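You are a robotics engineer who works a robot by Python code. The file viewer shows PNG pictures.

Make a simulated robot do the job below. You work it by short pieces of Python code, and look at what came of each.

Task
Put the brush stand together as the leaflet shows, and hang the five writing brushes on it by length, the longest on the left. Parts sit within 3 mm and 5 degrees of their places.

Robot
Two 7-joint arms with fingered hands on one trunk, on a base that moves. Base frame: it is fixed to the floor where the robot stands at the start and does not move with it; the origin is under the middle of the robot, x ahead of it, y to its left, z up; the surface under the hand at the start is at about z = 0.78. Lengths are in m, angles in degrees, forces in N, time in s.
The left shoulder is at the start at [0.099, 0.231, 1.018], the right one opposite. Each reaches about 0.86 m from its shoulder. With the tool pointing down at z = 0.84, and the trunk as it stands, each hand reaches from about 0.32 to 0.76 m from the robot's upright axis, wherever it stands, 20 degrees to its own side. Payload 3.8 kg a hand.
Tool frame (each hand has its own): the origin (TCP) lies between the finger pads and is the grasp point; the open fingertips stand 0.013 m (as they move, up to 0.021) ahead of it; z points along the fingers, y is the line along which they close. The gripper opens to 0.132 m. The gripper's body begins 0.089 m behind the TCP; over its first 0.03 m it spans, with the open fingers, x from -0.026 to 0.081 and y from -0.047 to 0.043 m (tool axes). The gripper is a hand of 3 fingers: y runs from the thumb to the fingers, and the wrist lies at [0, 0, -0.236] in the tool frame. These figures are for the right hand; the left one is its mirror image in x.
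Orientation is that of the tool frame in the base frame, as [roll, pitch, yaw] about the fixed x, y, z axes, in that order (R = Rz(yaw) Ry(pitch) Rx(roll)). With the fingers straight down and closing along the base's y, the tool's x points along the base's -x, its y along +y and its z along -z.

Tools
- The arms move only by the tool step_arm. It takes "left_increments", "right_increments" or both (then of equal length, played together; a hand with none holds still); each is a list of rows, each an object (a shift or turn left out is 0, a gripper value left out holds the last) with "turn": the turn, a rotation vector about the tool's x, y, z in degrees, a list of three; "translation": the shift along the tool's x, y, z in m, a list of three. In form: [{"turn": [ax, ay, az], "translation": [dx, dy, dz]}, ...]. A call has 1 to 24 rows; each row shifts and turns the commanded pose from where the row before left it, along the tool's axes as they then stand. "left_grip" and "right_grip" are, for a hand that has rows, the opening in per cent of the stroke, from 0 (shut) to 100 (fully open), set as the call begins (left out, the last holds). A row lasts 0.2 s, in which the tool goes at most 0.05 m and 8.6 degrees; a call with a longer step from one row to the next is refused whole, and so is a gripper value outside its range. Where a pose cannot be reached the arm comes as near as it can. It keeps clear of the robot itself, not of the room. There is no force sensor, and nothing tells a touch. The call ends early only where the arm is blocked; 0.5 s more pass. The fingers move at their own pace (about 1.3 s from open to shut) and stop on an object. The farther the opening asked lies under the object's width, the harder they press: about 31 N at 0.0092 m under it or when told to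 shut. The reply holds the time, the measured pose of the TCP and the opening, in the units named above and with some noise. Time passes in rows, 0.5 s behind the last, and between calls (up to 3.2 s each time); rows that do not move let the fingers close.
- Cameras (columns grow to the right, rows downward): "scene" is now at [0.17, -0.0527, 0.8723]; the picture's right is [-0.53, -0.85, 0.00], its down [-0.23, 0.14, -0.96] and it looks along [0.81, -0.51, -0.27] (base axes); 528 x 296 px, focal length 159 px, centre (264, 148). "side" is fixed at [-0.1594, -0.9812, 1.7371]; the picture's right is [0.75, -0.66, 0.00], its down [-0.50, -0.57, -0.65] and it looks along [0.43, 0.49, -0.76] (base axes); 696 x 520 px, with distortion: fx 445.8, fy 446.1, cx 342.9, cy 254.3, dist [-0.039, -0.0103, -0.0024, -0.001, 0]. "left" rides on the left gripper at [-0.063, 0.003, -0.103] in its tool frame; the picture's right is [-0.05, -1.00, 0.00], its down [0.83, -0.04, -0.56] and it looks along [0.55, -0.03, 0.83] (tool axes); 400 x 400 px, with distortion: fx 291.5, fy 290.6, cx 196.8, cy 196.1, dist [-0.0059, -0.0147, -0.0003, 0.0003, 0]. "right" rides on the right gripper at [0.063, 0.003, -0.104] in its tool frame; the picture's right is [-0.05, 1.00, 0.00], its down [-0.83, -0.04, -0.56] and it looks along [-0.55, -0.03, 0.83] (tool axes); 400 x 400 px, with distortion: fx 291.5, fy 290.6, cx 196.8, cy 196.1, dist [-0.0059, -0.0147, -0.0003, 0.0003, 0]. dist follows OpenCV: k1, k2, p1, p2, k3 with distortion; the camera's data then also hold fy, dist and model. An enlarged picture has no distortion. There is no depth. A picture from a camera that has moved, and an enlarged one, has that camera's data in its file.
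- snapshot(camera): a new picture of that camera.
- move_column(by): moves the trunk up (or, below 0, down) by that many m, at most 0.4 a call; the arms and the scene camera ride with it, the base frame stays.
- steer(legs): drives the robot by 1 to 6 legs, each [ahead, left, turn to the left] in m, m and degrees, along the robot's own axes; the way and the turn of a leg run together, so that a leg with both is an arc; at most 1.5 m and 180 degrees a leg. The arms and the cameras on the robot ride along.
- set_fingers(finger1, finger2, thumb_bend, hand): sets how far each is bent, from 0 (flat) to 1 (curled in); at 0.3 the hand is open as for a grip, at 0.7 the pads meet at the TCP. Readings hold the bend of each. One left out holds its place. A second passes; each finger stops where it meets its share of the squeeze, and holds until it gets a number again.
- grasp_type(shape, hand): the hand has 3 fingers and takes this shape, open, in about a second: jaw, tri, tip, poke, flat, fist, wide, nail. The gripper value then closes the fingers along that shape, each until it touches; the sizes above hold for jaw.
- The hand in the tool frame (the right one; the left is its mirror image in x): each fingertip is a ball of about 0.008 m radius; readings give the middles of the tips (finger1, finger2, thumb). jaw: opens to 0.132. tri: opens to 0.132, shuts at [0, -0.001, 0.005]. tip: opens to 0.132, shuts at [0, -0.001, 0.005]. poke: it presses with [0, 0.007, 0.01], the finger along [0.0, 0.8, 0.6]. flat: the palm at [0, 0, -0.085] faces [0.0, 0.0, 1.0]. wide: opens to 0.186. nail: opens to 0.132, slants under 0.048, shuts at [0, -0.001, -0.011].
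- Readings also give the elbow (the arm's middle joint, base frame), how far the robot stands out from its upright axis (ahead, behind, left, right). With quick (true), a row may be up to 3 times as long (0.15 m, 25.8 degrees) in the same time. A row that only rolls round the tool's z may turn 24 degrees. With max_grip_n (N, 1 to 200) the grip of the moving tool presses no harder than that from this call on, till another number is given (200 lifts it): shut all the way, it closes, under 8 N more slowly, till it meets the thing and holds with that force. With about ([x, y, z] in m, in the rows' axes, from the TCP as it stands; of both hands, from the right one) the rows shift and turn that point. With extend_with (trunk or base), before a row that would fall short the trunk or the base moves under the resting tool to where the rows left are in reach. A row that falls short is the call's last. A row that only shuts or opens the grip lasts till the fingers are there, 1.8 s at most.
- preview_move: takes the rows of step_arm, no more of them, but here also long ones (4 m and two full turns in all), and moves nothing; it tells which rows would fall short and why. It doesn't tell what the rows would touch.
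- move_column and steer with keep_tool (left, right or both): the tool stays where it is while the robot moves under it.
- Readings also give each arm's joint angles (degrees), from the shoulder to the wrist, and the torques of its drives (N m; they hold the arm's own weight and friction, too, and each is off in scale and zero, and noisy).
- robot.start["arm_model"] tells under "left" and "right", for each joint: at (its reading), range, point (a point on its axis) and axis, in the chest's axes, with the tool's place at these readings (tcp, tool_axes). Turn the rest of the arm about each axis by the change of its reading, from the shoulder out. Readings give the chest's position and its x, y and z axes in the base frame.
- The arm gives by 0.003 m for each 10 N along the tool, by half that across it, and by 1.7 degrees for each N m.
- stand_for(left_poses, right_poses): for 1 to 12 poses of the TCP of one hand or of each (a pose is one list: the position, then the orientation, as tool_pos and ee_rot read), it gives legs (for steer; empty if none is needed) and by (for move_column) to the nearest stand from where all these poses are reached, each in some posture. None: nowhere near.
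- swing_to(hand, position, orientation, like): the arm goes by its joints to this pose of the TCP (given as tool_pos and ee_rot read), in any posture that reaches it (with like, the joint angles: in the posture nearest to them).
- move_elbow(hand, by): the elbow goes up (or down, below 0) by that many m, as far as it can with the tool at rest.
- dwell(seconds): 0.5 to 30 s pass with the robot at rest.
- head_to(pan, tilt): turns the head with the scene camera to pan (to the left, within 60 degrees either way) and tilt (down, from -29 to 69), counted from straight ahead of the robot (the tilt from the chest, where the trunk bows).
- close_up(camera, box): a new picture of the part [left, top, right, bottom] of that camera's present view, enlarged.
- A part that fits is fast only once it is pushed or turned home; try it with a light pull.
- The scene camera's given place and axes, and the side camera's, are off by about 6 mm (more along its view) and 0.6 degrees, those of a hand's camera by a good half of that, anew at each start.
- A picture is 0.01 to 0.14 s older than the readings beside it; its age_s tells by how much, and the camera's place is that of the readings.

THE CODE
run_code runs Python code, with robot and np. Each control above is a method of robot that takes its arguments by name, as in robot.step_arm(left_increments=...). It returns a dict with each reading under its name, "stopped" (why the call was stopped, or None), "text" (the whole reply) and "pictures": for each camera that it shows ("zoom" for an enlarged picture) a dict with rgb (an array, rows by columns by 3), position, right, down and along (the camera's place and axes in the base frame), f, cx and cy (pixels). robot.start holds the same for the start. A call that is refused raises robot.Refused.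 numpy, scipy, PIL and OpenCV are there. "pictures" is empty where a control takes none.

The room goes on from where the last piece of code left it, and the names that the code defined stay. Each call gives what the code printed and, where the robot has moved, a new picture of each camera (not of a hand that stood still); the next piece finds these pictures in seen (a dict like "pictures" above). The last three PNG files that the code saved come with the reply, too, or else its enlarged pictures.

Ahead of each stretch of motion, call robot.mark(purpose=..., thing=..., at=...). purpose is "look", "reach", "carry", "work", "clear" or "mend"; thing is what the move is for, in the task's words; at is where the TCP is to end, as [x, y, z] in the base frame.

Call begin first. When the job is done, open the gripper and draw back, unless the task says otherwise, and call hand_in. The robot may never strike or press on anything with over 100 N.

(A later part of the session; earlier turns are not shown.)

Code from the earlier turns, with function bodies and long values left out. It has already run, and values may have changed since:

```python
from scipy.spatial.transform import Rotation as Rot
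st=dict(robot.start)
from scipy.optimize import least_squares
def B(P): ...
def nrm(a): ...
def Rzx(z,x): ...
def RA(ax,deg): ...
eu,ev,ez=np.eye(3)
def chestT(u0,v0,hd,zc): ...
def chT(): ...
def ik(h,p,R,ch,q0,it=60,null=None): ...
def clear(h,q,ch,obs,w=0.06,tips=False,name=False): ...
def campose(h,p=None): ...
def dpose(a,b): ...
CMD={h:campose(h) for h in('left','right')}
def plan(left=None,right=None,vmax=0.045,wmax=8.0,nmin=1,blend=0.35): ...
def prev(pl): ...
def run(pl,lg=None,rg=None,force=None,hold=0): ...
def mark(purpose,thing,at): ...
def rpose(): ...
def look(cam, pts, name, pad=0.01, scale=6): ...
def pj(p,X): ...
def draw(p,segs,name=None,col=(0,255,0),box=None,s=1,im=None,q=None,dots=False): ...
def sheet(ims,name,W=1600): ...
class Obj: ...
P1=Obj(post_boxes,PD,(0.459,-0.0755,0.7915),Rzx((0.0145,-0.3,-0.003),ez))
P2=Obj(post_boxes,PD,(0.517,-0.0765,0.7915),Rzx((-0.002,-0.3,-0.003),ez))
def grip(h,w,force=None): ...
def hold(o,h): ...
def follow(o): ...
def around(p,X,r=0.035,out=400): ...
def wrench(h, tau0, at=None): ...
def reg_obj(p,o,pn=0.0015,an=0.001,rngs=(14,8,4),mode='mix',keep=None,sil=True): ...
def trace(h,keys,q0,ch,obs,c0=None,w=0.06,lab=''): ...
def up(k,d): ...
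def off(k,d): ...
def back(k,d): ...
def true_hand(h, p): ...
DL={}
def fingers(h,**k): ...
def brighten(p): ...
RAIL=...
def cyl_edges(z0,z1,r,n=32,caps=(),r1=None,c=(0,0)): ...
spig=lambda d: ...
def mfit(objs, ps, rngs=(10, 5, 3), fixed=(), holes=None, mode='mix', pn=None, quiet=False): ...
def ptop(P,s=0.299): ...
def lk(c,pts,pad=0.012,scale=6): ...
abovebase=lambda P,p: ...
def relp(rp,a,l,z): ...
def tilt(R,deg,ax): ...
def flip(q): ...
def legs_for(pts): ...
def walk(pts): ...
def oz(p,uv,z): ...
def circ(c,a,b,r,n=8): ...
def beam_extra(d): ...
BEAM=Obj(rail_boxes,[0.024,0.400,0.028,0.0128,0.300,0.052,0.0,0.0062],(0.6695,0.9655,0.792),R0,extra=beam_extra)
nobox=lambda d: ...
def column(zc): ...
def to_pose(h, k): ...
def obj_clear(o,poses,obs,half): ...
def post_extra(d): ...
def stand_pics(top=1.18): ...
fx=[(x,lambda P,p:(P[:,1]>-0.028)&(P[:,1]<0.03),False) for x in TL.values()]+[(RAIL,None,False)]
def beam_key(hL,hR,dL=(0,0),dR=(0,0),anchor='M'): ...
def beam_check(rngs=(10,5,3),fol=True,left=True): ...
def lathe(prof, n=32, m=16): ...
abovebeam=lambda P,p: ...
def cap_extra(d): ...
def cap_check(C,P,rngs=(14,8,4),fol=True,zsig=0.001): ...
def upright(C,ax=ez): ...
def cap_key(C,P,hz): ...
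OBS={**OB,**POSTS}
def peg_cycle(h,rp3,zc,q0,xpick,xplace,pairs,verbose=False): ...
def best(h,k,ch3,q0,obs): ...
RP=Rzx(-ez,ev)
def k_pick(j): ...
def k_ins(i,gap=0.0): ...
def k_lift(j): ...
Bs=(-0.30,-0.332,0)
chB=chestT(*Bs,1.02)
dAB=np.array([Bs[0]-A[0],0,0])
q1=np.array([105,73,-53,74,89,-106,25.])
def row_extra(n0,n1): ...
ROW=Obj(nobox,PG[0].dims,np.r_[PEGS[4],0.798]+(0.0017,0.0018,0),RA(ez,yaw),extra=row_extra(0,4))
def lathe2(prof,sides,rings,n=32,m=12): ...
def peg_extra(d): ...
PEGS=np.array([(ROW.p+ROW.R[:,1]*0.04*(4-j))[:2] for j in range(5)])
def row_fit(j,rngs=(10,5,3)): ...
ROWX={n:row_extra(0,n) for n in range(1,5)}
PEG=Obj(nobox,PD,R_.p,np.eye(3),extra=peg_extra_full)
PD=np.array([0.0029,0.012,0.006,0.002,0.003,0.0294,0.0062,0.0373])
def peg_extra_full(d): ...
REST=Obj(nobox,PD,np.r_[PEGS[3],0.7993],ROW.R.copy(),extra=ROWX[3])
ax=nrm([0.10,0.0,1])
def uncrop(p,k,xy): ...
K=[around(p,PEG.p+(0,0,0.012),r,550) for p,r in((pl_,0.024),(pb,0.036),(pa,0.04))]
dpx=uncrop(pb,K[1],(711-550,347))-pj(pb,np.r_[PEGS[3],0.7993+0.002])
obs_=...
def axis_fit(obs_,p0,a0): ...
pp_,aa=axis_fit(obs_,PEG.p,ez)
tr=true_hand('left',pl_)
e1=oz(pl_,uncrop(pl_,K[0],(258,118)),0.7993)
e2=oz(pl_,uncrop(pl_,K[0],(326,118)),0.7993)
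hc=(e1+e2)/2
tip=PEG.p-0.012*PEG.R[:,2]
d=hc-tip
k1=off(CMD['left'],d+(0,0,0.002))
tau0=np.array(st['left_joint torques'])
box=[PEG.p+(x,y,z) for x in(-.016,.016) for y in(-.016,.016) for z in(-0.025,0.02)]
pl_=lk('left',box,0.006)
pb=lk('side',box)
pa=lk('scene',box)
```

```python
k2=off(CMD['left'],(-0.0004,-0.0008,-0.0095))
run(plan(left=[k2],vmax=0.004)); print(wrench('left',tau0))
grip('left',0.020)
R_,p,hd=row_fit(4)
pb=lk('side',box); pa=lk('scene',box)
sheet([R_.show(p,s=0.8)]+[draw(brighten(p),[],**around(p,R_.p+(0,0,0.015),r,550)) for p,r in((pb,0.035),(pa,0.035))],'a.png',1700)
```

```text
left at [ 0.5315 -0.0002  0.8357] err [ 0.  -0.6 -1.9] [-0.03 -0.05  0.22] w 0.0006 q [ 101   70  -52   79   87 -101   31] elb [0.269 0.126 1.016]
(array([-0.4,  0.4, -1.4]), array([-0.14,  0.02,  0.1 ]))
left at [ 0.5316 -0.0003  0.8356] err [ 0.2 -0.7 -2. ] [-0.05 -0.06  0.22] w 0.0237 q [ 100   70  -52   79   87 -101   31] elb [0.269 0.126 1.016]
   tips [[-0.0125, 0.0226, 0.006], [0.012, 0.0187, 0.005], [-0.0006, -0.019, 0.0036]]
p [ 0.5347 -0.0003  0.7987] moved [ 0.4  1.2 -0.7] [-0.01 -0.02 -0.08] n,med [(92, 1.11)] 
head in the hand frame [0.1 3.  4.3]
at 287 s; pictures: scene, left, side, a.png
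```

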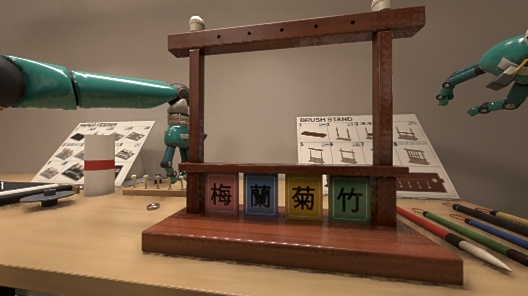

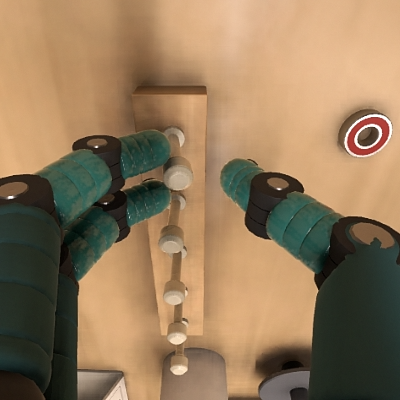

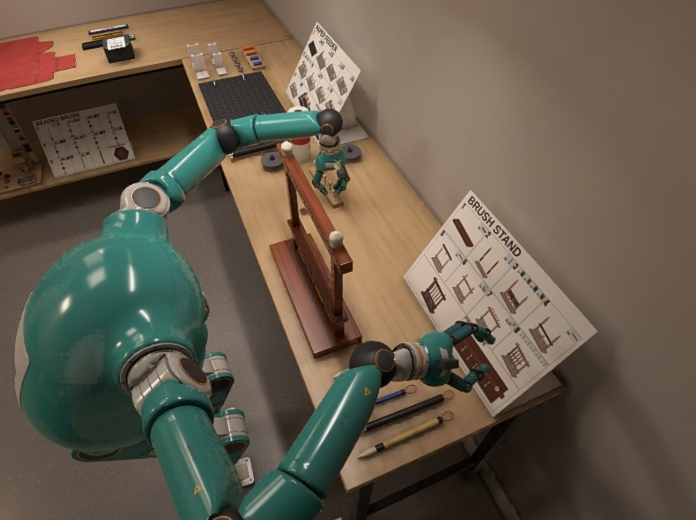

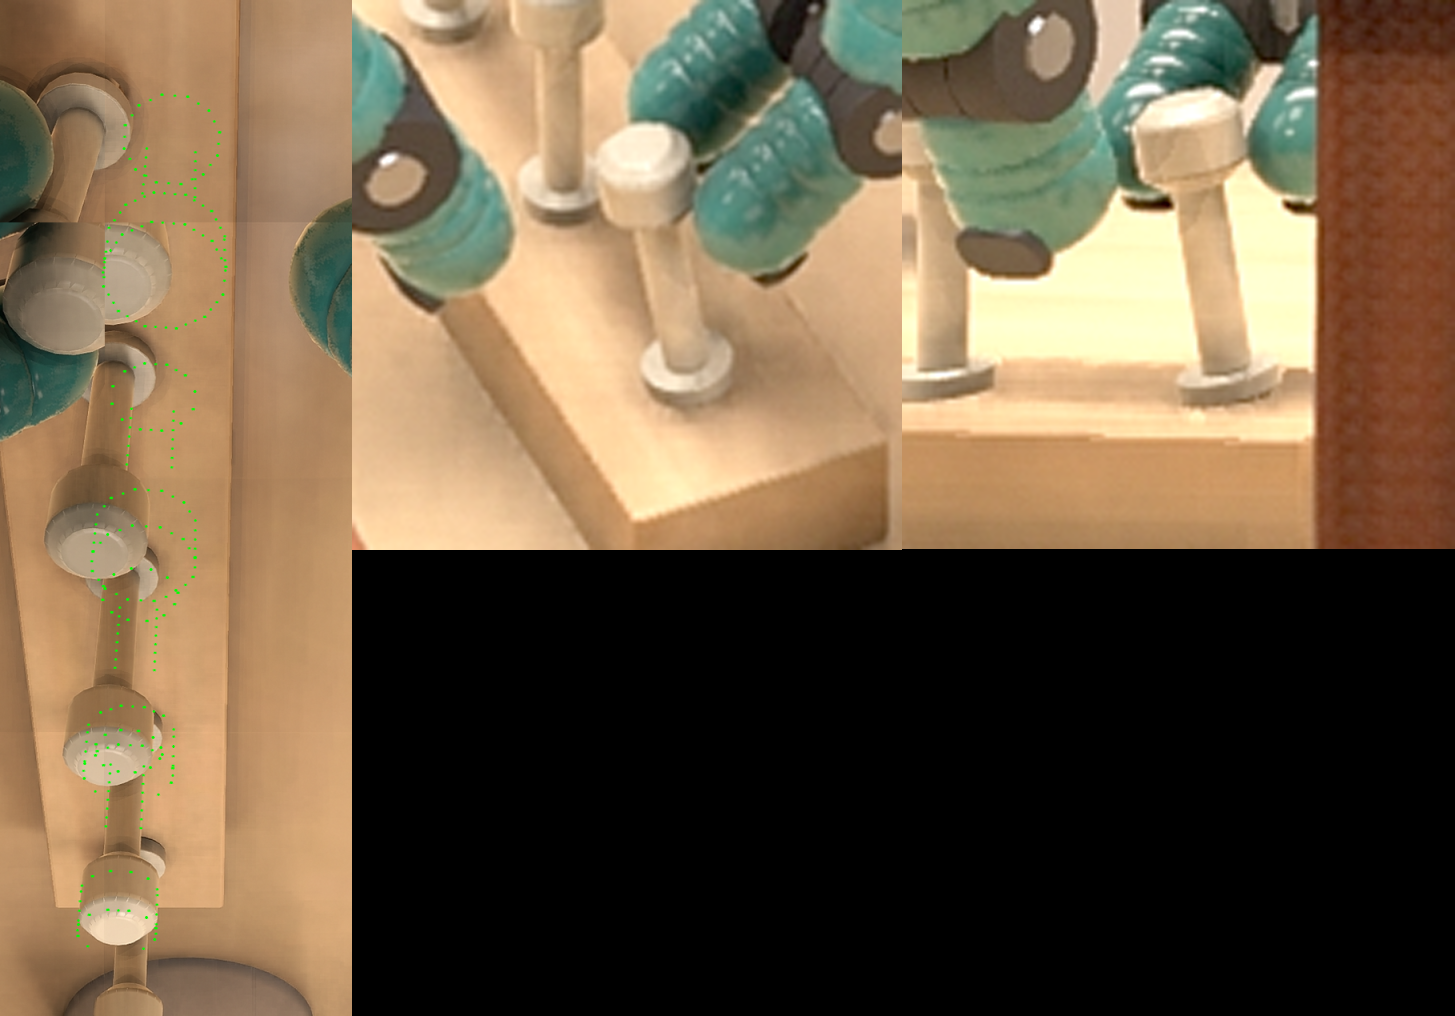

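```python
box=[np.r_[PEGS[j],z]+(x,y,0) for j in(4,1) for z in(0.79,0.84) for x in(-0.018,0.025) for y in(-0.012,0.01)]
p=look('left',box,'peg_l',0.003,scale=5)
a=oz(p,pj(p,np.r_[PEGS[4],0.8013]),0.8013)
ROW.p=np.array([0.5425,-0.0015,0.7987]); ROW.R=RA(ez,1.2); ROW.extra=ROWX[4]; ROW.dims=PD.copy()
ROW.fit([p],rngs=(20,10,5,3),prior=((0.005,0.005,0.001),(0.002,0.002,0.03)),sil=True,mode='mix')
pb=lk('side',box); pa=lk('scene',box)
sheet([ROW.show(p,s=0.9)]+[draw(brighten(q),[],**around(q,ROW.p+(0,0,0.015),r,550)) for q,r in((pb,0.035),(pa,0.035))],'a.png',1700)
```

```text
p [ 0.5434 -0.0031  0.7977] moved [ 0.9 -1.6 -1. ] [-0.04  0.01  1.32] n,med [(258, 1.14)]
at 287 s; pictures: a.png
```

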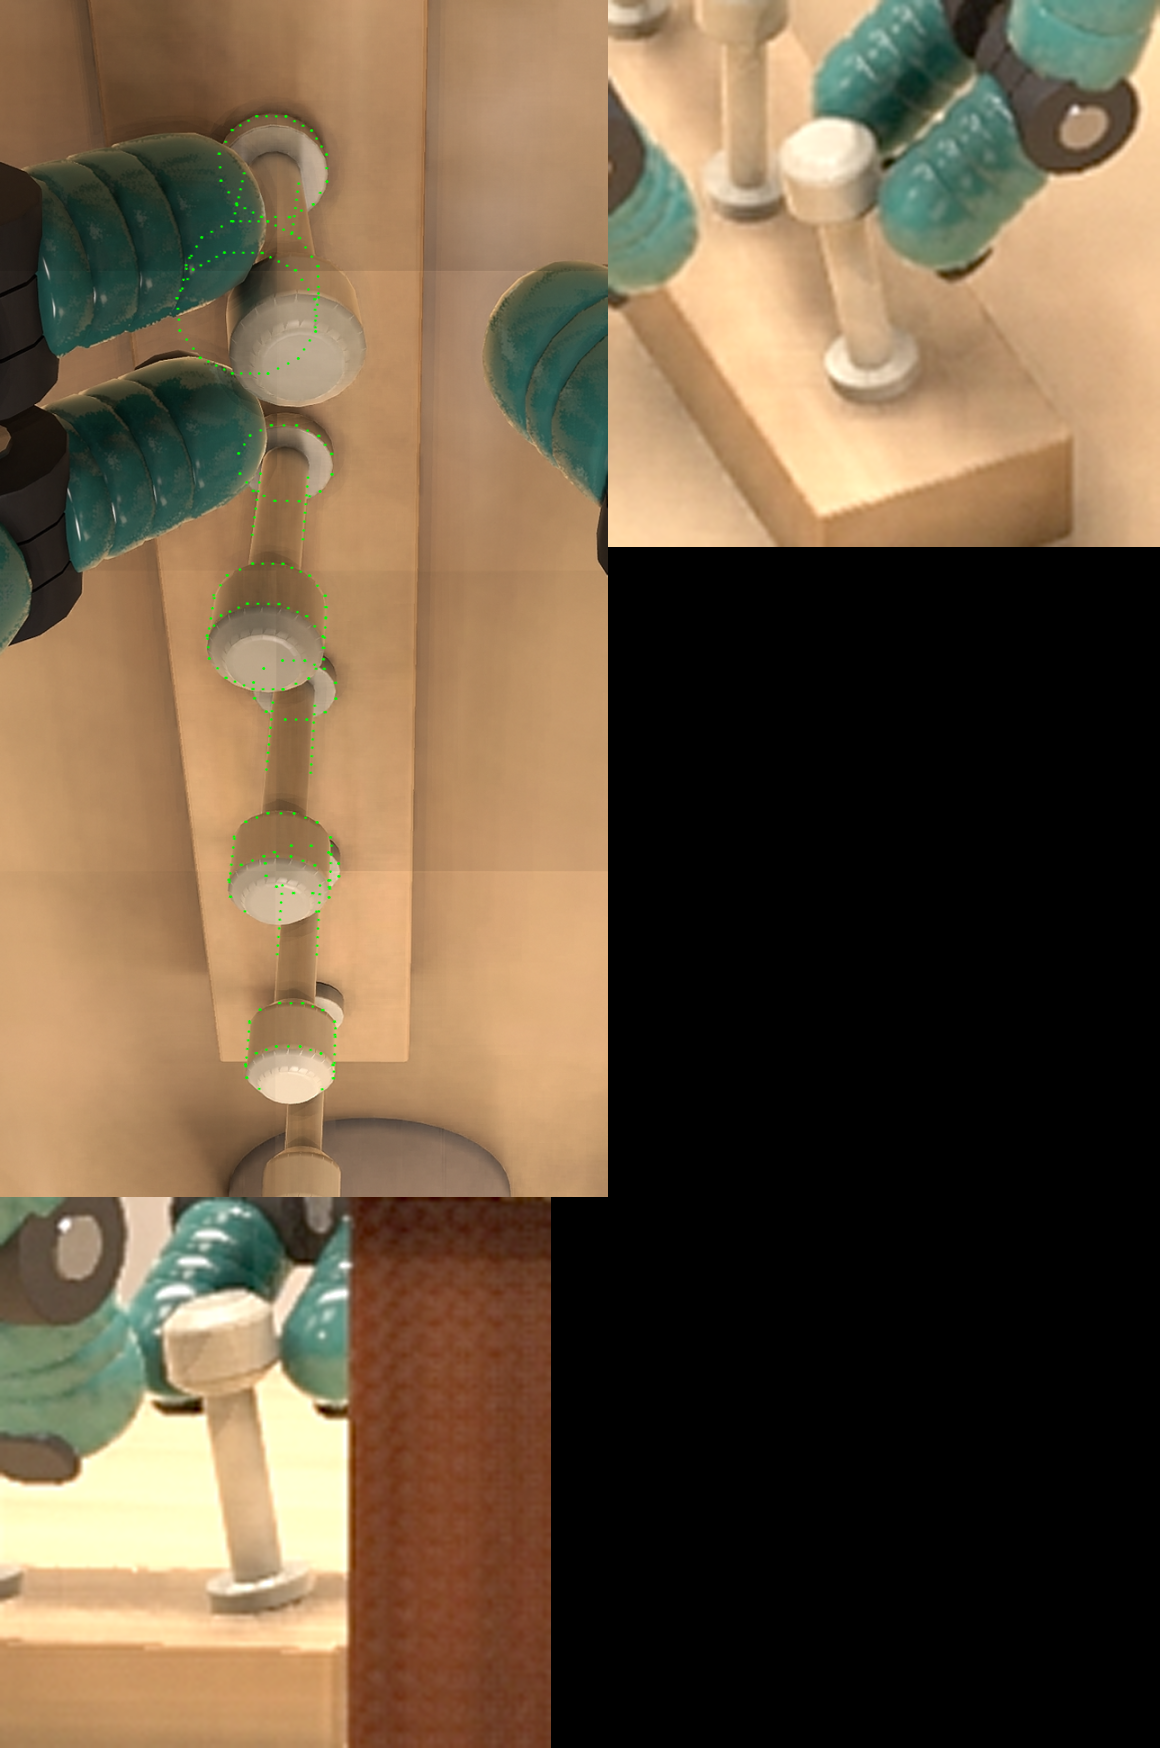

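```python
PEGS=np.array([(ROW.p+ROW.R[:,1]*0.04*(4-j))[:2] for j in range(5)]); print(PEGS)
c=campose('left'); k=off(CMD['left'],np.r_[PEGS[4]-(0.0033,0)-c[0][:2],0])
run(plan(left=[k],vmax=0.005),hold=1)
R_,p,hd=row_fit(4)
box=[R_.p+(x,y,z) for x in(-.016,.016) for y in(-.016,.016) for z in(-0.005,0.045)]
pb=lk('side',box); pa=lk('scene',box)
sheet([R_.show(p,s=0.8)]+[draw(brighten(p),[],**around(p,R_.p+(0,0,0.02),r,550)) for p,r in((pb,0.035),(pa,0.035))],'a.png',1700)
```

```text
[[ 0.5364  0.1568]
 [ 0.5381  0.1168]
 [ 0.5399  0.0769]
 [ 0.5416  0.0369]
 [ 0.5434 -0.0031]]
left at [ 0.54   -0.003   0.8358] err [ 0.1 -0.8 -1.8] [-0.18  0.    0.14] w 0.0211 q [ 102   69  -53   76   86 -101   30] elb [0.273 0.119 1.016]
p [ 0.5435 -0.0025  0.7974] moved [ 0.1  0.5 -0.3] [-0.13  0.01  0.2 ] n,med [(365, 1.1)] 
head in the hand frame [0.5 3.5 5.7]
at 287 s; pictures: scene, left, side, a.png
```

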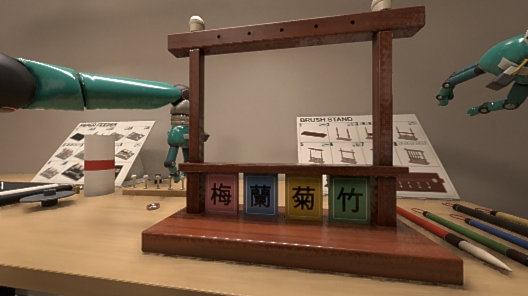

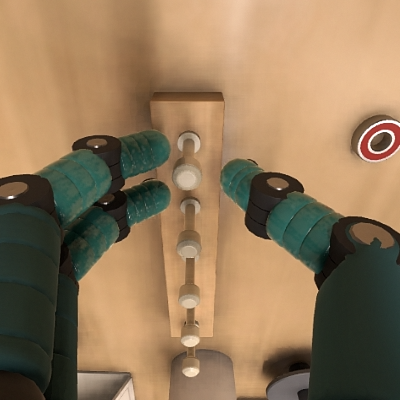

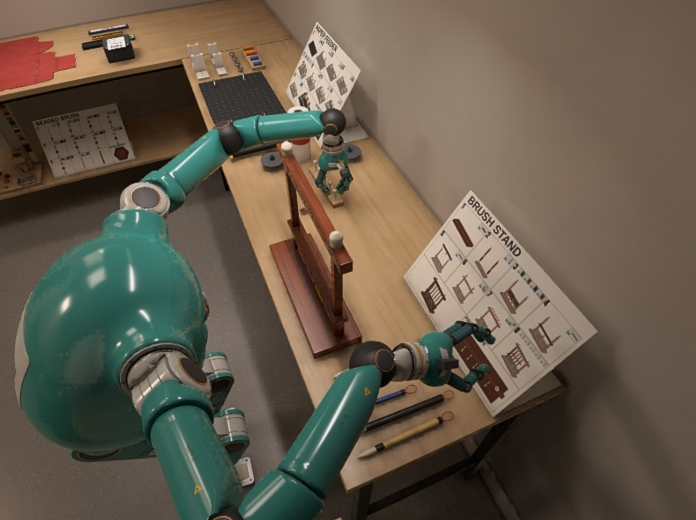

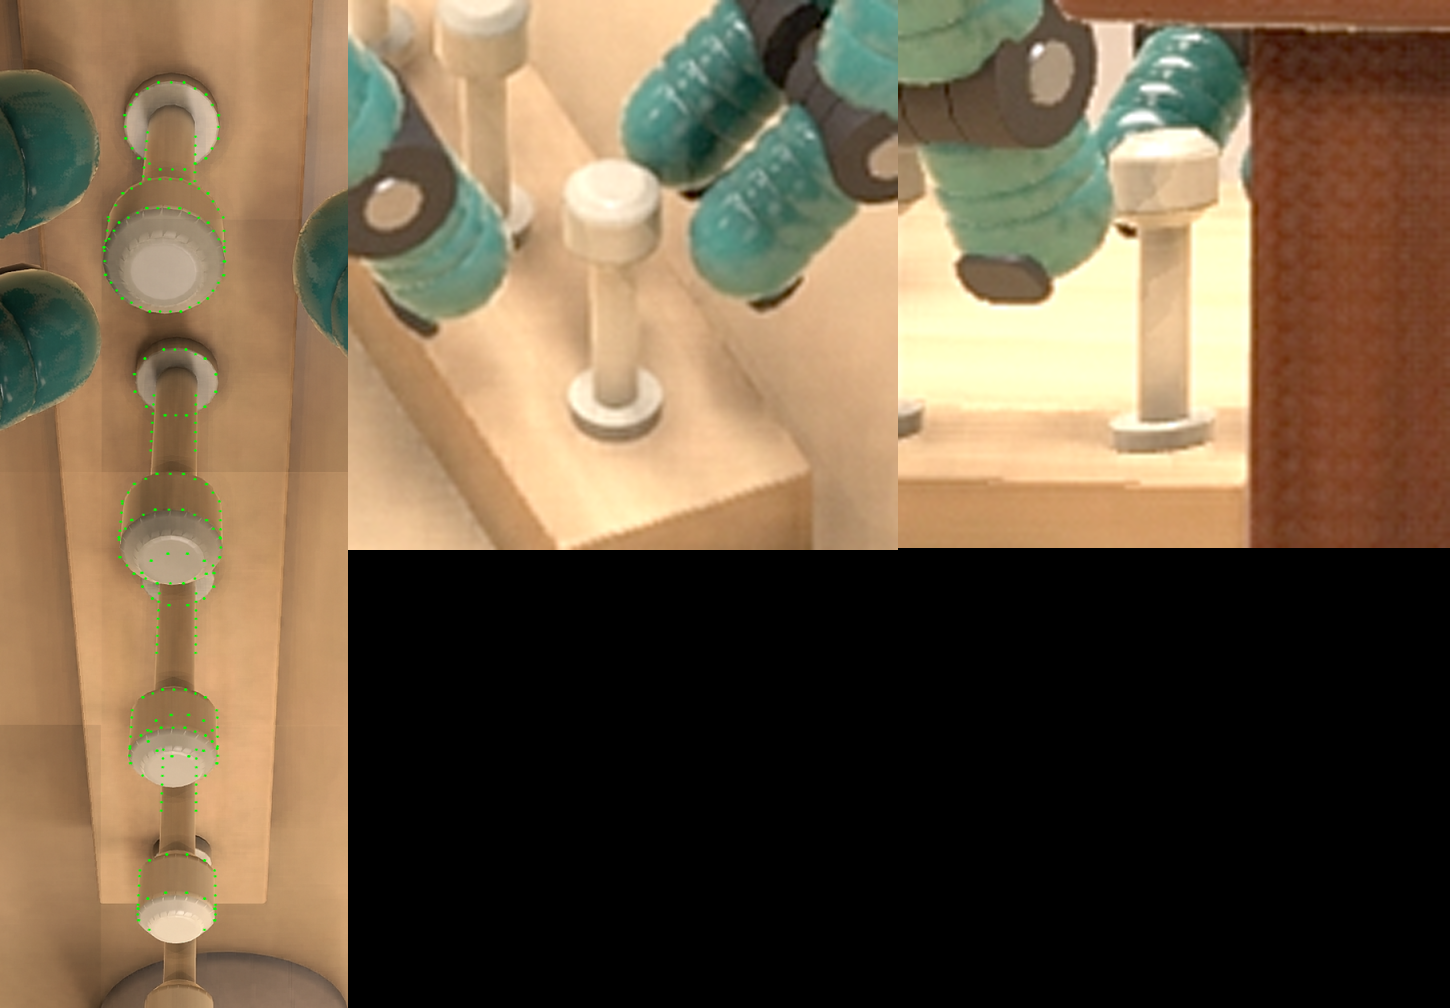

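```python
print(st['left_bend'],st['left_fingertips'])
fingers('left',finger1=0.692,finger2=0.692,thumb_bend=0.692)
pl_=lk('left',box,0.006); pb=lk('side',box); pa=lk('scene',box)
PEG.p=R_.p.copy(); PEG.R=np.eye(3); hold(PEG,'left')
sheet([PEG.show(pl_,**around(pl_,PEG.p+(0,0,0.02),0.02,550))]+[draw(brighten(p),[],**around(p,R_.p+(0,0,0.02),r,550)) for p,r in((pb,0.035),(pa,0.035))],'a.png',1700)
```

```text
[0.64, 0.64, 0.63] [[-0.0121, 0.0181, 0.0048], [0.0114, 0.0183, 0.0051], [-0.0006, -0.019, 0.0036]]
tips [[-0.0116, 0.0098, 0.0051], [0.012, 0.0098, 0.0049], [-0.0004, -0.0116, 0.0042]] w 0.0093 [0.69, 0.69, 0.69]
at 289 s; pictures: scene, left, side, a.png
```

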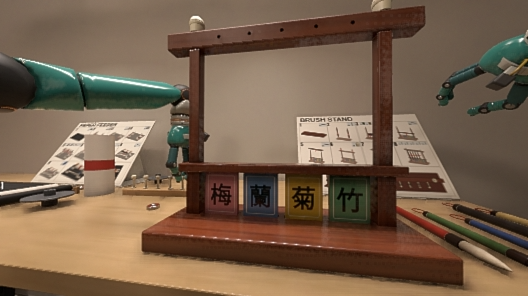

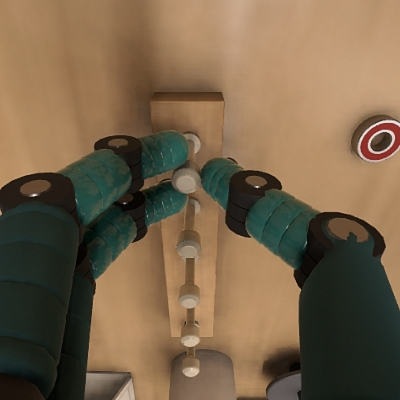

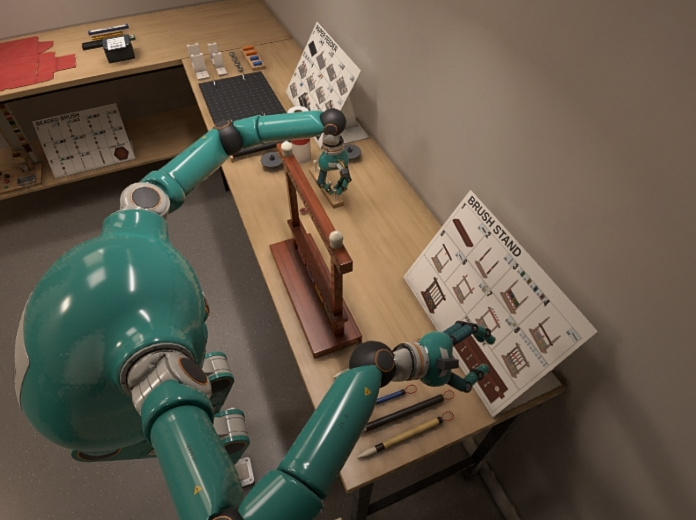

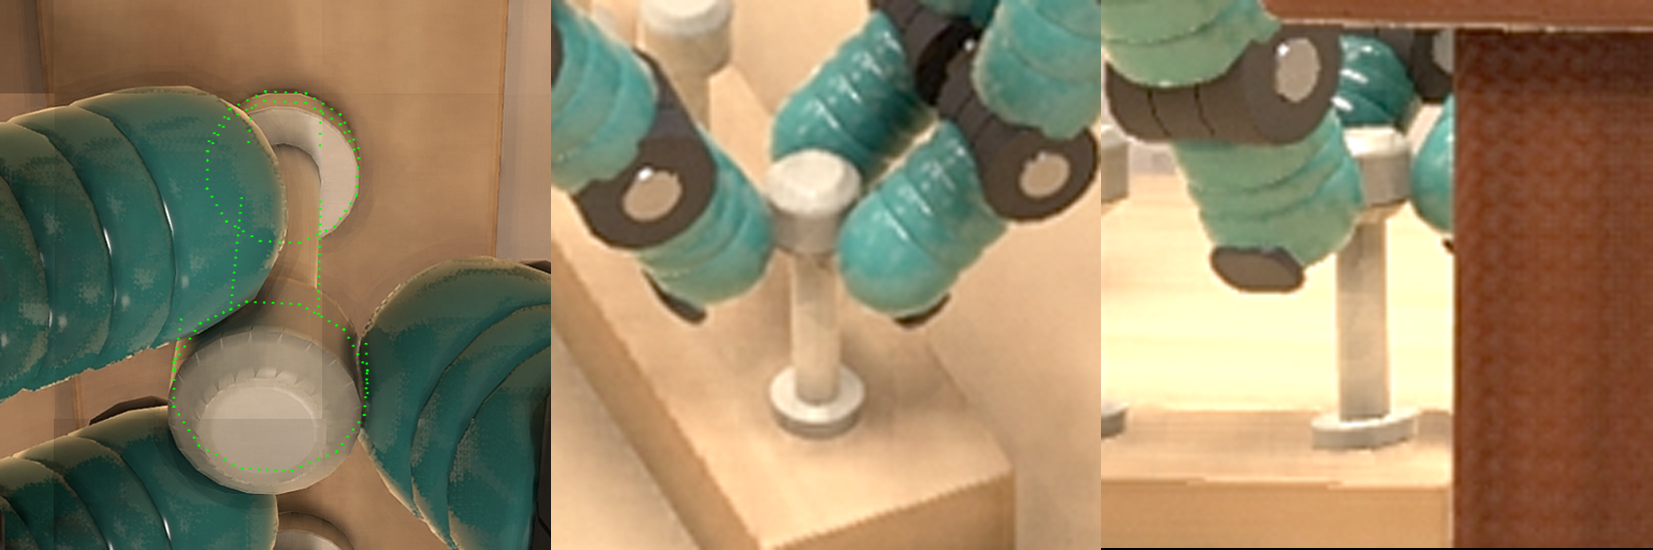

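```python
fingers('left',finger1=0.699,finger2=0.699,thumb_bend=0.702)
pl_=lk('left',box,0.006); pb=lk('side',box); pa=lk('scene',box)
sheet([PEG.show(pl_,**around(pl_,PEG.p+(0,0,0.02),0.02,550))]+[draw(brighten(p),[],**around(p,R_.p+(0,0,0.02),r,550)) for p,r in((pb,0.035),(pa,0.035))],'a.png',1700)
```

```text
tips [[-0.0127, 0.0072, 0.0048], [0.0122, 0.0084, 0.0047], [-0.0004, -0.0116, 0.0042]] w 0.0067 [0.7, 0.7, 0.69]
at 290 s; pictures: scene, side, a.png
```

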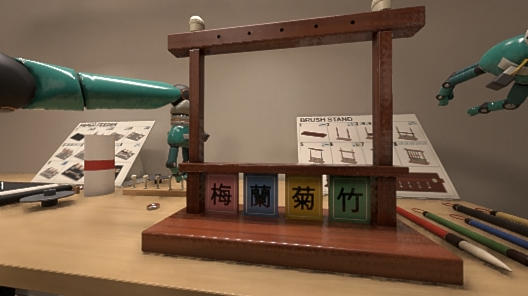

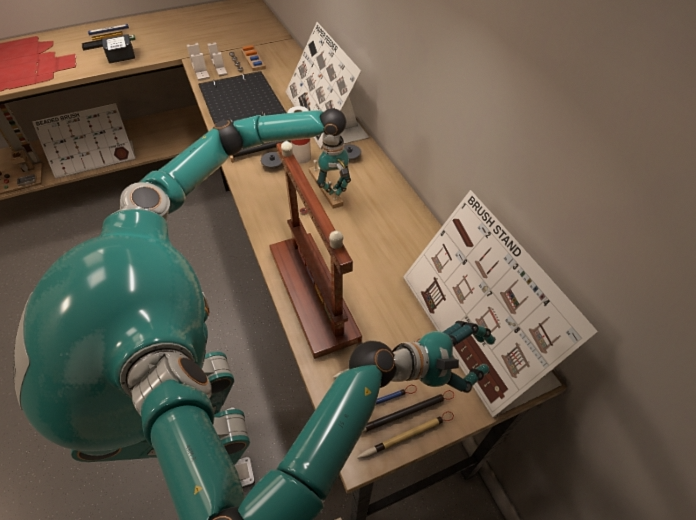

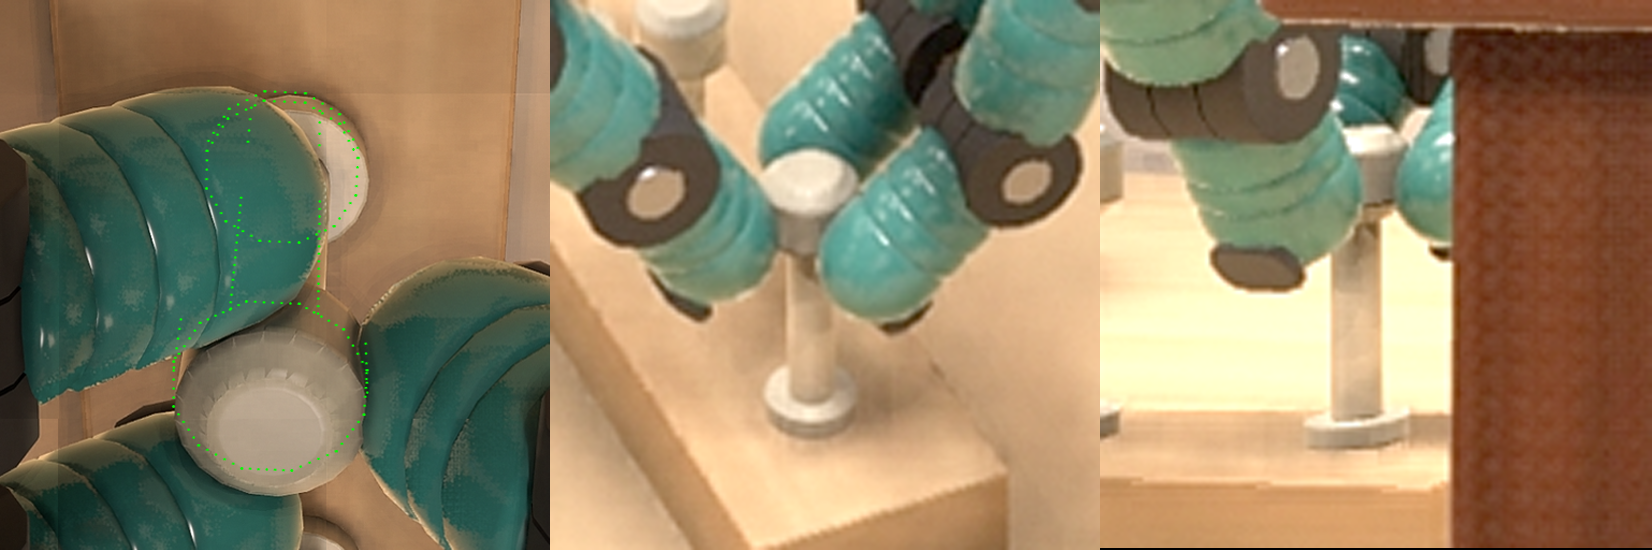

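```python
mark('carry','peg',k_ins(4)[0]); tau0=np.array(st['left_joint torques'])
run(plan(left=[up(CMD['left'],0.026)],vmax=0.008),hold=1); print(wrench('left',tau0),st['left_fingertips'])
follow(PEG)
box=[PEG.p+(x,y,z) for x in(-.016,.016) for y in(-.016,.016) for z in(-0.03,0.045)]
pl_=lk('left',box,0.006); pb=lk('side',box); pa=lk('scene',box)
K=[around(p,PEG.p+(0,0,0.010),r,550) for p,r in((pl_,0.024),(pb,0.036),(pa,0.04))]
sheet([PEG.show(p,**k) for p,k in zip((pl_,pb,pa),K)],'a.png',1700)
RI=Rzx(eu,-ev)
for yw in(-60,-90):
  KM=(np.array((0.265,-0.10,0.98)),RA(ev,-40)@RA(ez,yw)@RP); print(yw,KM[1][:,0])
  for j in(4,0):
    q0,e=ik('left',*off(k_lift(j),dAB),chB,q1); trace('left',[KM,k_ins(j,0.045),k_ins(j)],q0,chB,OBS,off(k_lift(j),dAB),0.01)
for yw in(60,90):
  KM=(np.array((0.265,-0.10,0.98)),RA(ev,-40)@RA(ez,yw)@RP); print(yw,KM[1][:,0])
  for j in(4,0):
    q0,e=ik('left',*off(k_lift(j),dAB),chB,q1); trace('left',[KM,k_ins(j,0.045),k_ins(j)],q0,chB,OBS,off(k_lift(j),dAB),0.01)
```

```text
left at [ 0.5402 -0.0032  0.8619] err [ 0.3 -1.  -1.7] [-0.1 -0.1  0.2] w 0.0067 q [ 104   69  -52   75   86 -104   30] elb [0.274 0.117 1.026]
(array([-0.9,  0.5, -0.8]), array([-0.05, -0.19, -0.  ])) [[-0.0117, 0.0066, 0.0045], [0.0122, 0.0084, 0.0047], [-0.0004, -0.0116, 0.0042]]
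-60 [0.6634 0.5    0.5567]
 left 28 rows q [150  33 -97 104  29 -93 -70] elb [ 0.07 -0.12  1.19] min clear 75 caps @27 end 75 margin 0 jump 7 err 0.0
 left 28 rows q [133  72 -86 130  17 -86 -82] elb [0.03 0.09 1.14] min clear 75 caps @27 end 75 margin 5 jump 11 err 0.1
-90 [0.766  0.     0.6428]
 left 28 rows q [145  34 -93 104  26 -95 -74] elb [ 0.09 -0.12  1.17] min clear 75 caps @27 end 75 margin 3 jump 5 err 0.0
 left 28 rows q [128  71 -79 130  16 -87 -86] elb [0.04 0.1  1.12] min clear 75 caps @27 end 75 margin 5 jump 9 err 0.0
60 [-0.6634  0.5    -0.5567]
 left 28 rows q [ 84 -23  -2 112 -33 -71 172] elb [-0.02 -0.29  0.84] min clear -11 body @24 end -6 margin 0 jump 13 err 32.7
 left 28 rows q [ 80 -11   9 128 -23 -81 172] elb [ 0.01 -0.23  0.82] min clear 51 body @26 end 52 margin 0 jump 18 err 0.0
90 [-0.766   0.     -0.6428]
 left 28 rows q [ 84 -23  -2 112 -33 -71 172] elb [-0.02 -0.29  0.84] min clear -10 body @24 end -6 margin 0 jump 18 err 32.7
 left 28 rows q [ 80 -11   9 128 -23 -81 172] elb [ 0.01 -0.23  0.82] min clear 51 body @26 end 52 margin 0 jump 15 err 0.0
at 291 s; pictures: scene, left, side, a.png
```

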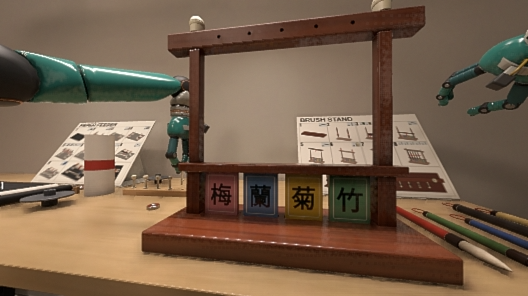

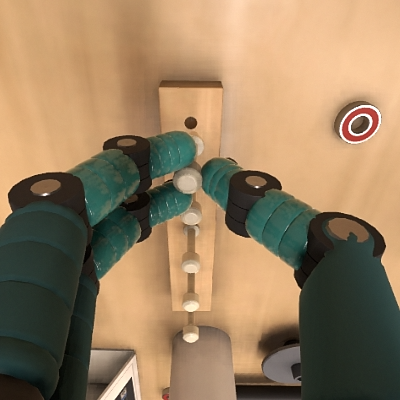

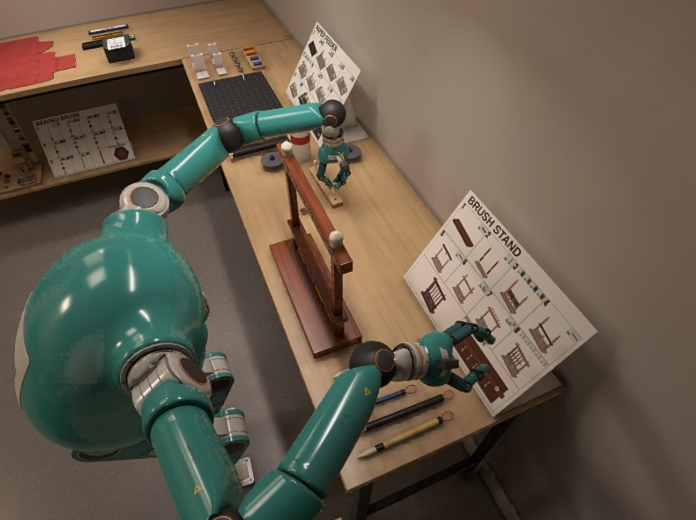

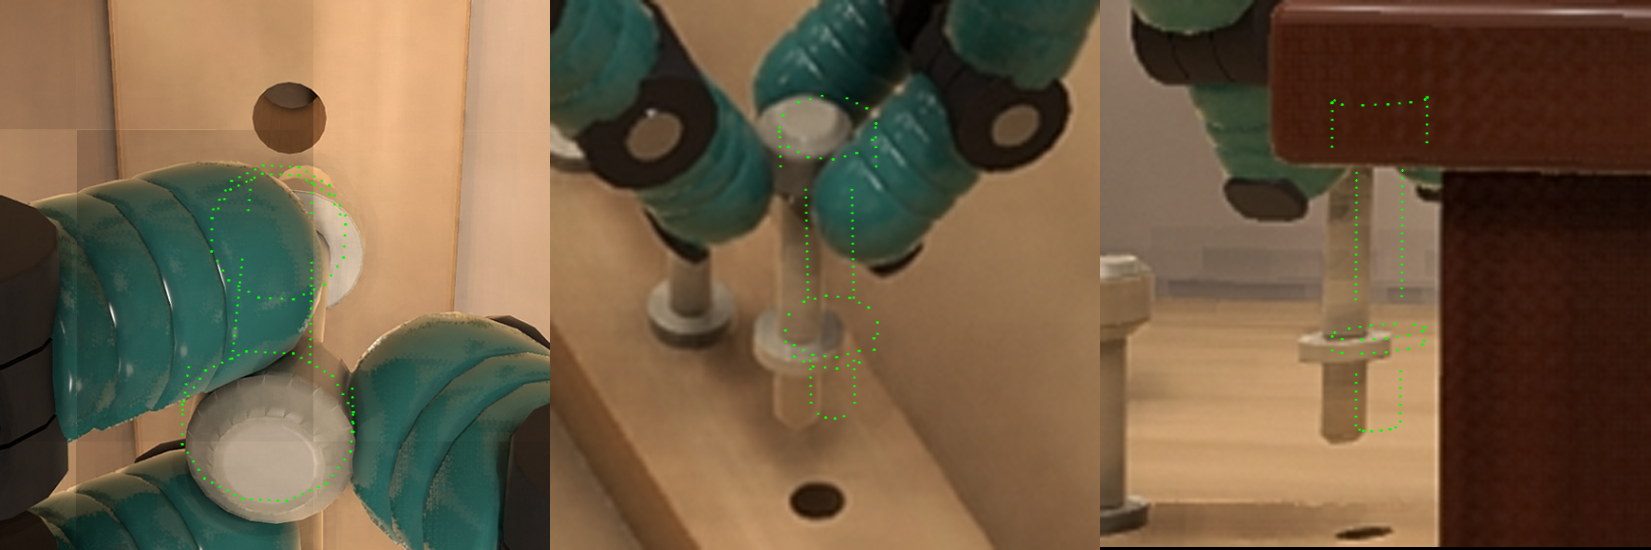

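```python
pp_,aa=axis_fit([(pl_,uncrop(pl_,K[0],(270,466)),0.0373),(pl_,uncrop(pl_,K[0],(297,249)),0.002)],PEG.p,ez) if False else (None,None)
PEG.R=Rzx(nrm([0.03,-0.0,1]),eu); PEG.p=PEG.p+(-0.0014,0.0012,0.0003); hold(PEG,'left'); print(PEG.rel[0]*1000)
rp=rpose(); ch=chT(); qL=np.array(st['left_joint angles'])
kL=(np.array([0.535,0.035,0.905]),RA(ez,-80)@RP)
qa=trace('left',[kL],qL,ch,OBS,w=0.01)
print(min(clear('left',qa,chestT(u,rp[1],0,1.016),{k:v for k,v in OBS.items() if k!='pegs'},0.01,True,True) for u in np.linspace(rp[0],Bs[0],9)))
KM=(np.array((0.265,-0.10,0.985)),RA(ev,-45)@RA(ez,-135)@RP); dd=np.array([Bs[0]-rp[0],0,0])
trace('left',[KM,k_ins(4,0.05),k_ins(4,0.02)],qa,chB,OBS,off(kL,dd),0.01)
qr=np.array(st['right_joint angles']); print(min(clear('right',qr,chestT(u,rp[1],0,1.016),OBS,0.036,True,True) for u in np.linspace(rp[0],Bs[0],9)))
r=run(plan(left=[kL]))
r=walk([(Bs[0],Bs[1],0)])
follow(PEG); print(PEG.p)
pl=plan(left=[KM,k_ins(4,0.055),k_ins(4,0.025)]); trace('left',[KM,k_ins(4,0.055),k_ins(4,0.025)],np.array(st['left_joint angles']),chT(),OBS,w=0.01); prev(pl)
DL.pop('scene',None)
ps=stand_pics(1.16)
mfit([(BEAM,0.003,0.005,None,False),(P1,0.0003,0.01,abovebase,True),(P2,0.0003,0.01,abovebase,True)],ps,(12,6,3),fixed=fx,pn={'scene':(0.003,0.003)})
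print(BEAM.p,ptop(P1,0.341),ptop(P2,0.341))
ims=[]
for p in ps:
    im=BEAM.show(brighten(p))
    for o in (P1,P2,RAIL): im=o.show(p,im,col=(0,255,255))
    ims.append(im)
sheet(ims,'a.png',1700)
```

```text
[ 1.7966  2.1492 38.0988]
 left 12 rows q [ 108   72  -52   71   88 -108  -56] elb [0.26 0.12 1.05] min clear 68 pegs @0 end 106 margin 6 jump 8 err 0.1
(np.float64(0.09425181111408834), 'stand_beam')
 left 19 rows q [ 138   33  -82  107   19 -102  -82] elb [ 0.1  -0.11  1.14] min clear 84 stand_beam @3 end 95 margin 4 jump 8 err 0.0
(np.float64(0.1533863001703068), 'stand_beam')
left at [0.5352 0.0352 0.9032] err [ 0.2  0.2 -1.8] [ 0.35 -0.05  0.09] w 0.0066 q [ 108   72  -52   72   87 -108  -56] elb [0.265 0.123 1.048]
robot [-0.309 -0.331 -0.4  ] chest [-0.257 -0.331  1.018]
[0.3024 0.0288 0.8652]
 left 19 rows q [ 139   33  -82  107   19 -102  -82] elb [ 0.1  -0.11  1.13] min clear 85 stand_beam @3 end 100 margin 4 jump 8 err 0.0
19 rows: every row is in reach
 moved [-0.8 -0.6  0.3] [-0.17 -0.09  0.04]; moved [-0.1  0.1 -0.1] [ 0.18 -0.05  0.07]; moved [-0. -0.  0.] [ 0.06  0.12 -0.28];
   scene ['159/0.7', '66/0.9', '66/0.5', '36/0.2', '36/0.3', '24/0.3', '36/0.4', '76/1.0'] [ 0.5  0.4 -1.4] [-0.02  0.05  0.07]
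   side ['178/0.8', '49/0.8', '47/0.5', '7/0.2', '6/1.1', '8/0.7', '3/0.8', '110/0.9'] [-0.5 -0.8  0.5] [-0.03 -0.01 -0.04]
[ 0.37   -0.3041  1.104 ] [ 0.3693 -0.1543  1.1304] [ 0.3714 -0.4546  1.1303]
at 296 s; pictures: scene, right, left, side, a.png
```

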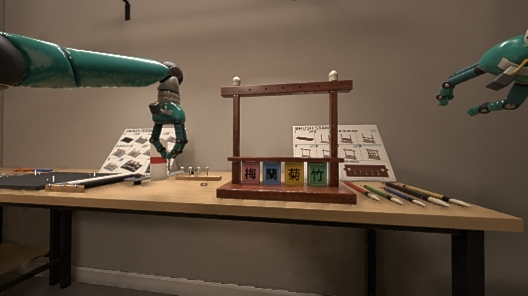

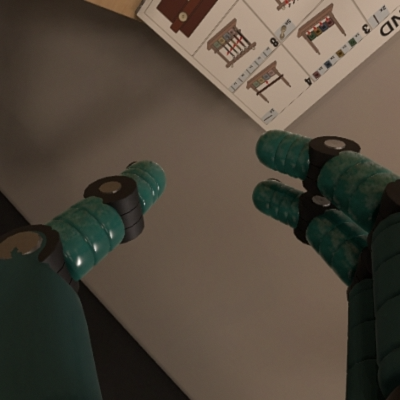

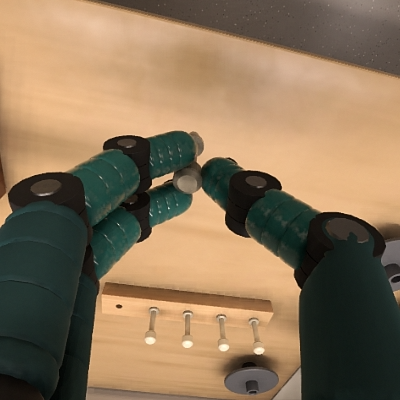

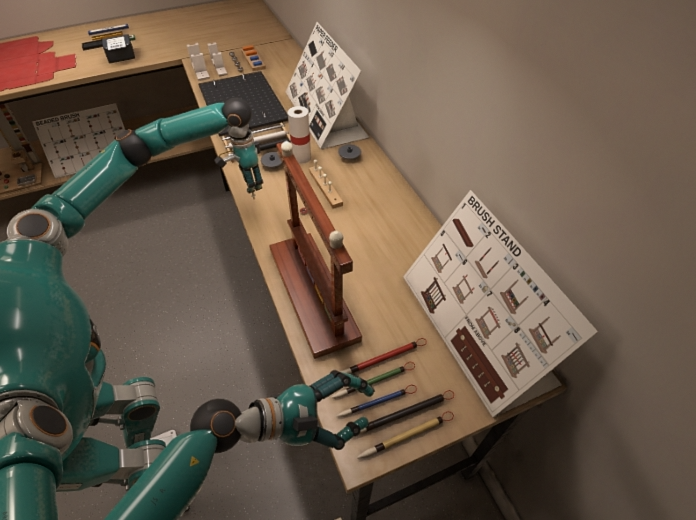

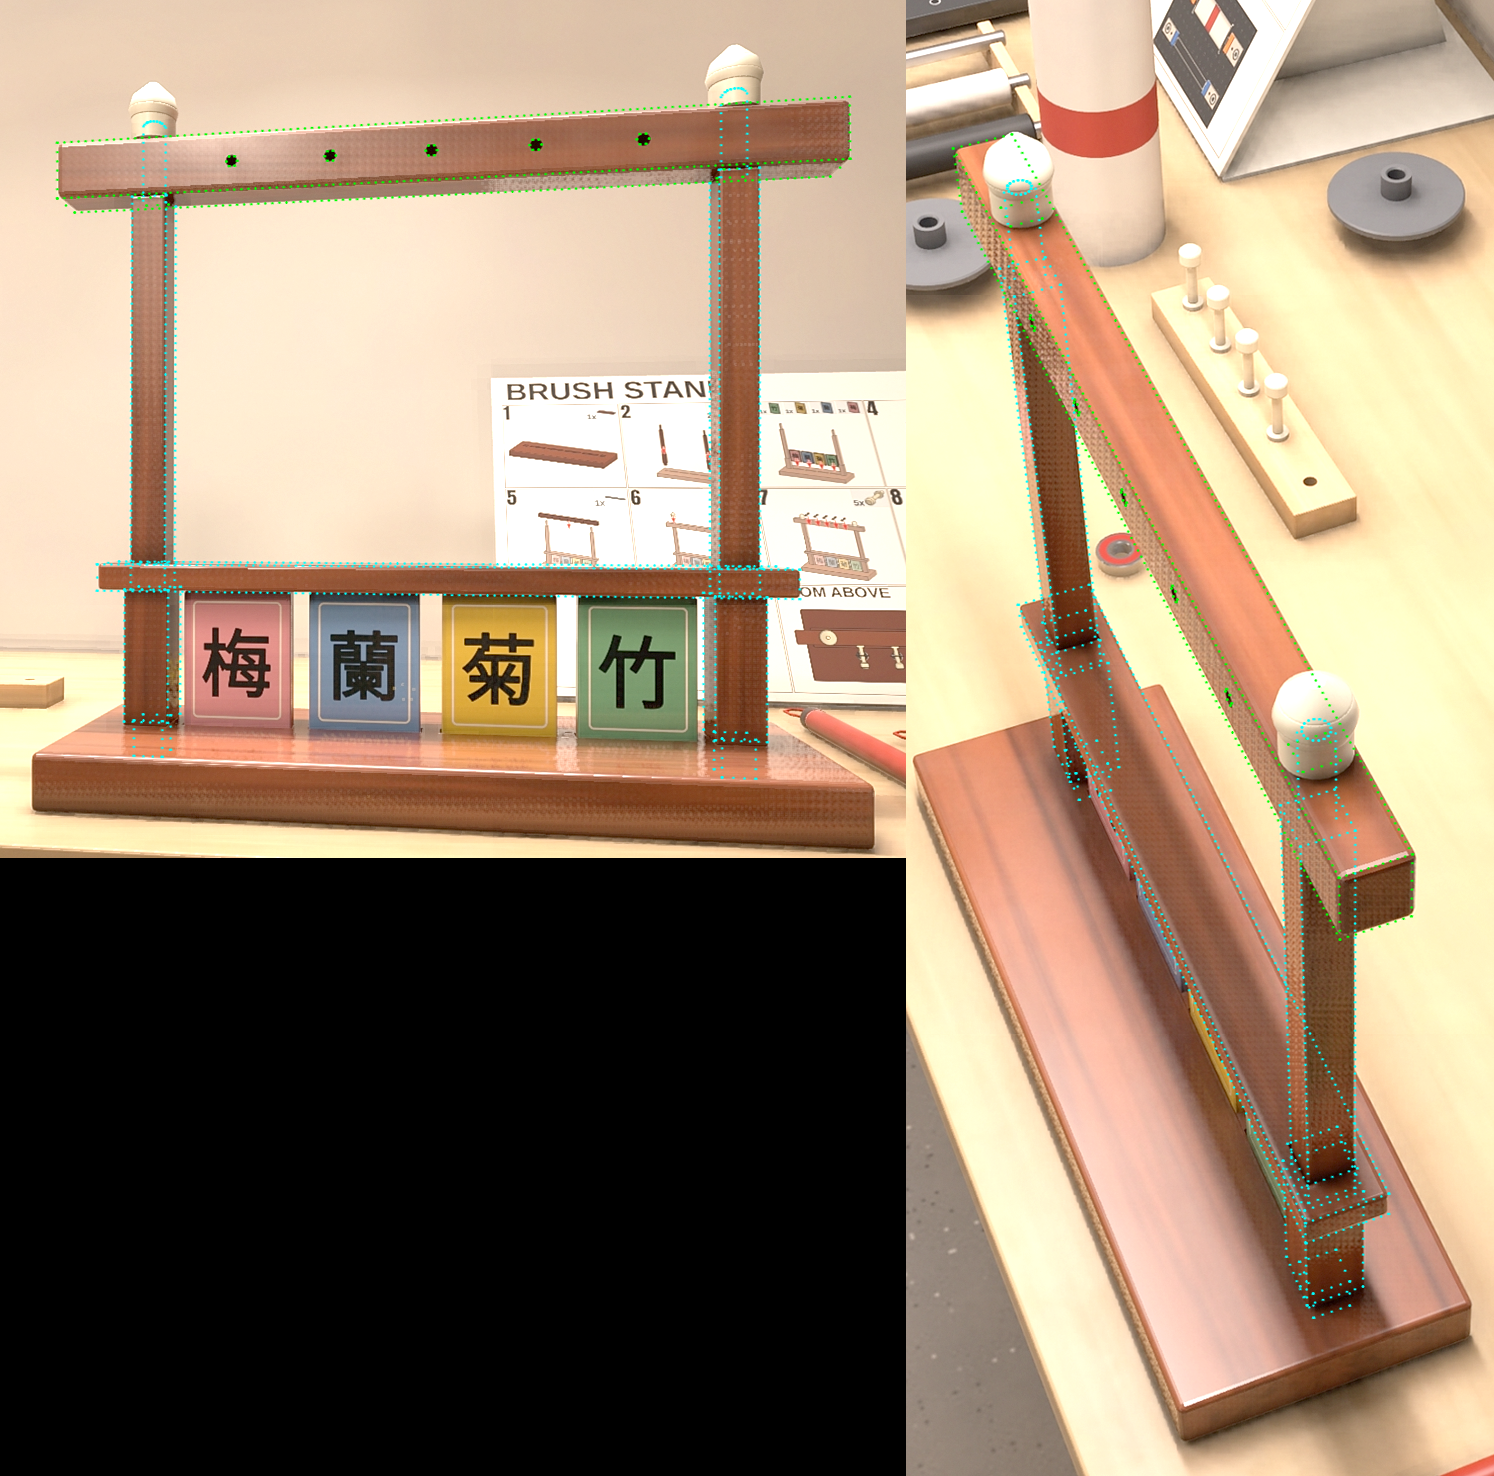

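```python
def hole(i): return BEAM.p+BEAM.R@np.array([-0.012,0.052*(2-i),0])
def peg_key(i,gap,gain=1.0):
    # hand pose that puts the tip `gap` before hole i, peg along the hole
    n=-BEAM.R[:,0]; Rh=RI.copy(); a=Rh@PEG.rel[1][:,2]; Rh=Rot.from_rotvec(np.cross(a,n)*gain).as_matrix()@Rh
    a=Rh@PEG.rel[1][:,2]; return (hole(i)+n*gap+a*0.012-Rh@PEG.rel[0],Rh)
k=peg_key(4,0.010); print(k[0],dpose(k,k_ins(4,0.022)))
run(plan(left=[KM,back(k,0.03),k]),hold=1)
def peg_pics(i):
    follow(PEG); box=[PEG.p+(x,y,z) for x in(-.045,.03) for y in(-.016,.016) for z in(-0.018,0.018)]
    a=lk('left',box+[hole(i)+(0,y,z) for y in(-0.065,0.012) for z in(-0.018,0.018)],0.004,scale=6); b=lk('side',box+[hole(max(i-2,0)),hole(min(i+2,4))],0.02); c=lk('scene',box+[hole(max(i-2,0)),hole(min(i+2,4))],0.02)
    return [a,b,c]
def peg_show(ps,i,name='a.png',ov=True):
    K=[around(p,PEG.p+(-0.004,0,0),r,560) for p,r in zip(ps,(0.024,0.034,0.034))]
    sheet([BEAM.show(p,PEG.show(brighten(p),**k),col=(0,255,255),**k) if ov else draw(brighten(p),[],**k) for p,k in zip(ps,K)],name,1700); return K
DL.pop('left',None)
ps=peg_pics(4); K=peg_show(ps,4)
```

```text
[ 0.2986 -0.4067  1.1076] (array([0.6, 1. , 4. ]), array([-0.01,  1.74,  0.39]))
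left at [ 0.2974 -0.4074  1.1076] err [-1.2 -0.7  0. ] [0.22 0.17 0.21] w 0.0063 q [ 143   34  -85  106   25 -100  -80] elb [ 0.088 -0.115  1.158]
at 300 s; pictures: scene, left, side, a.png
```

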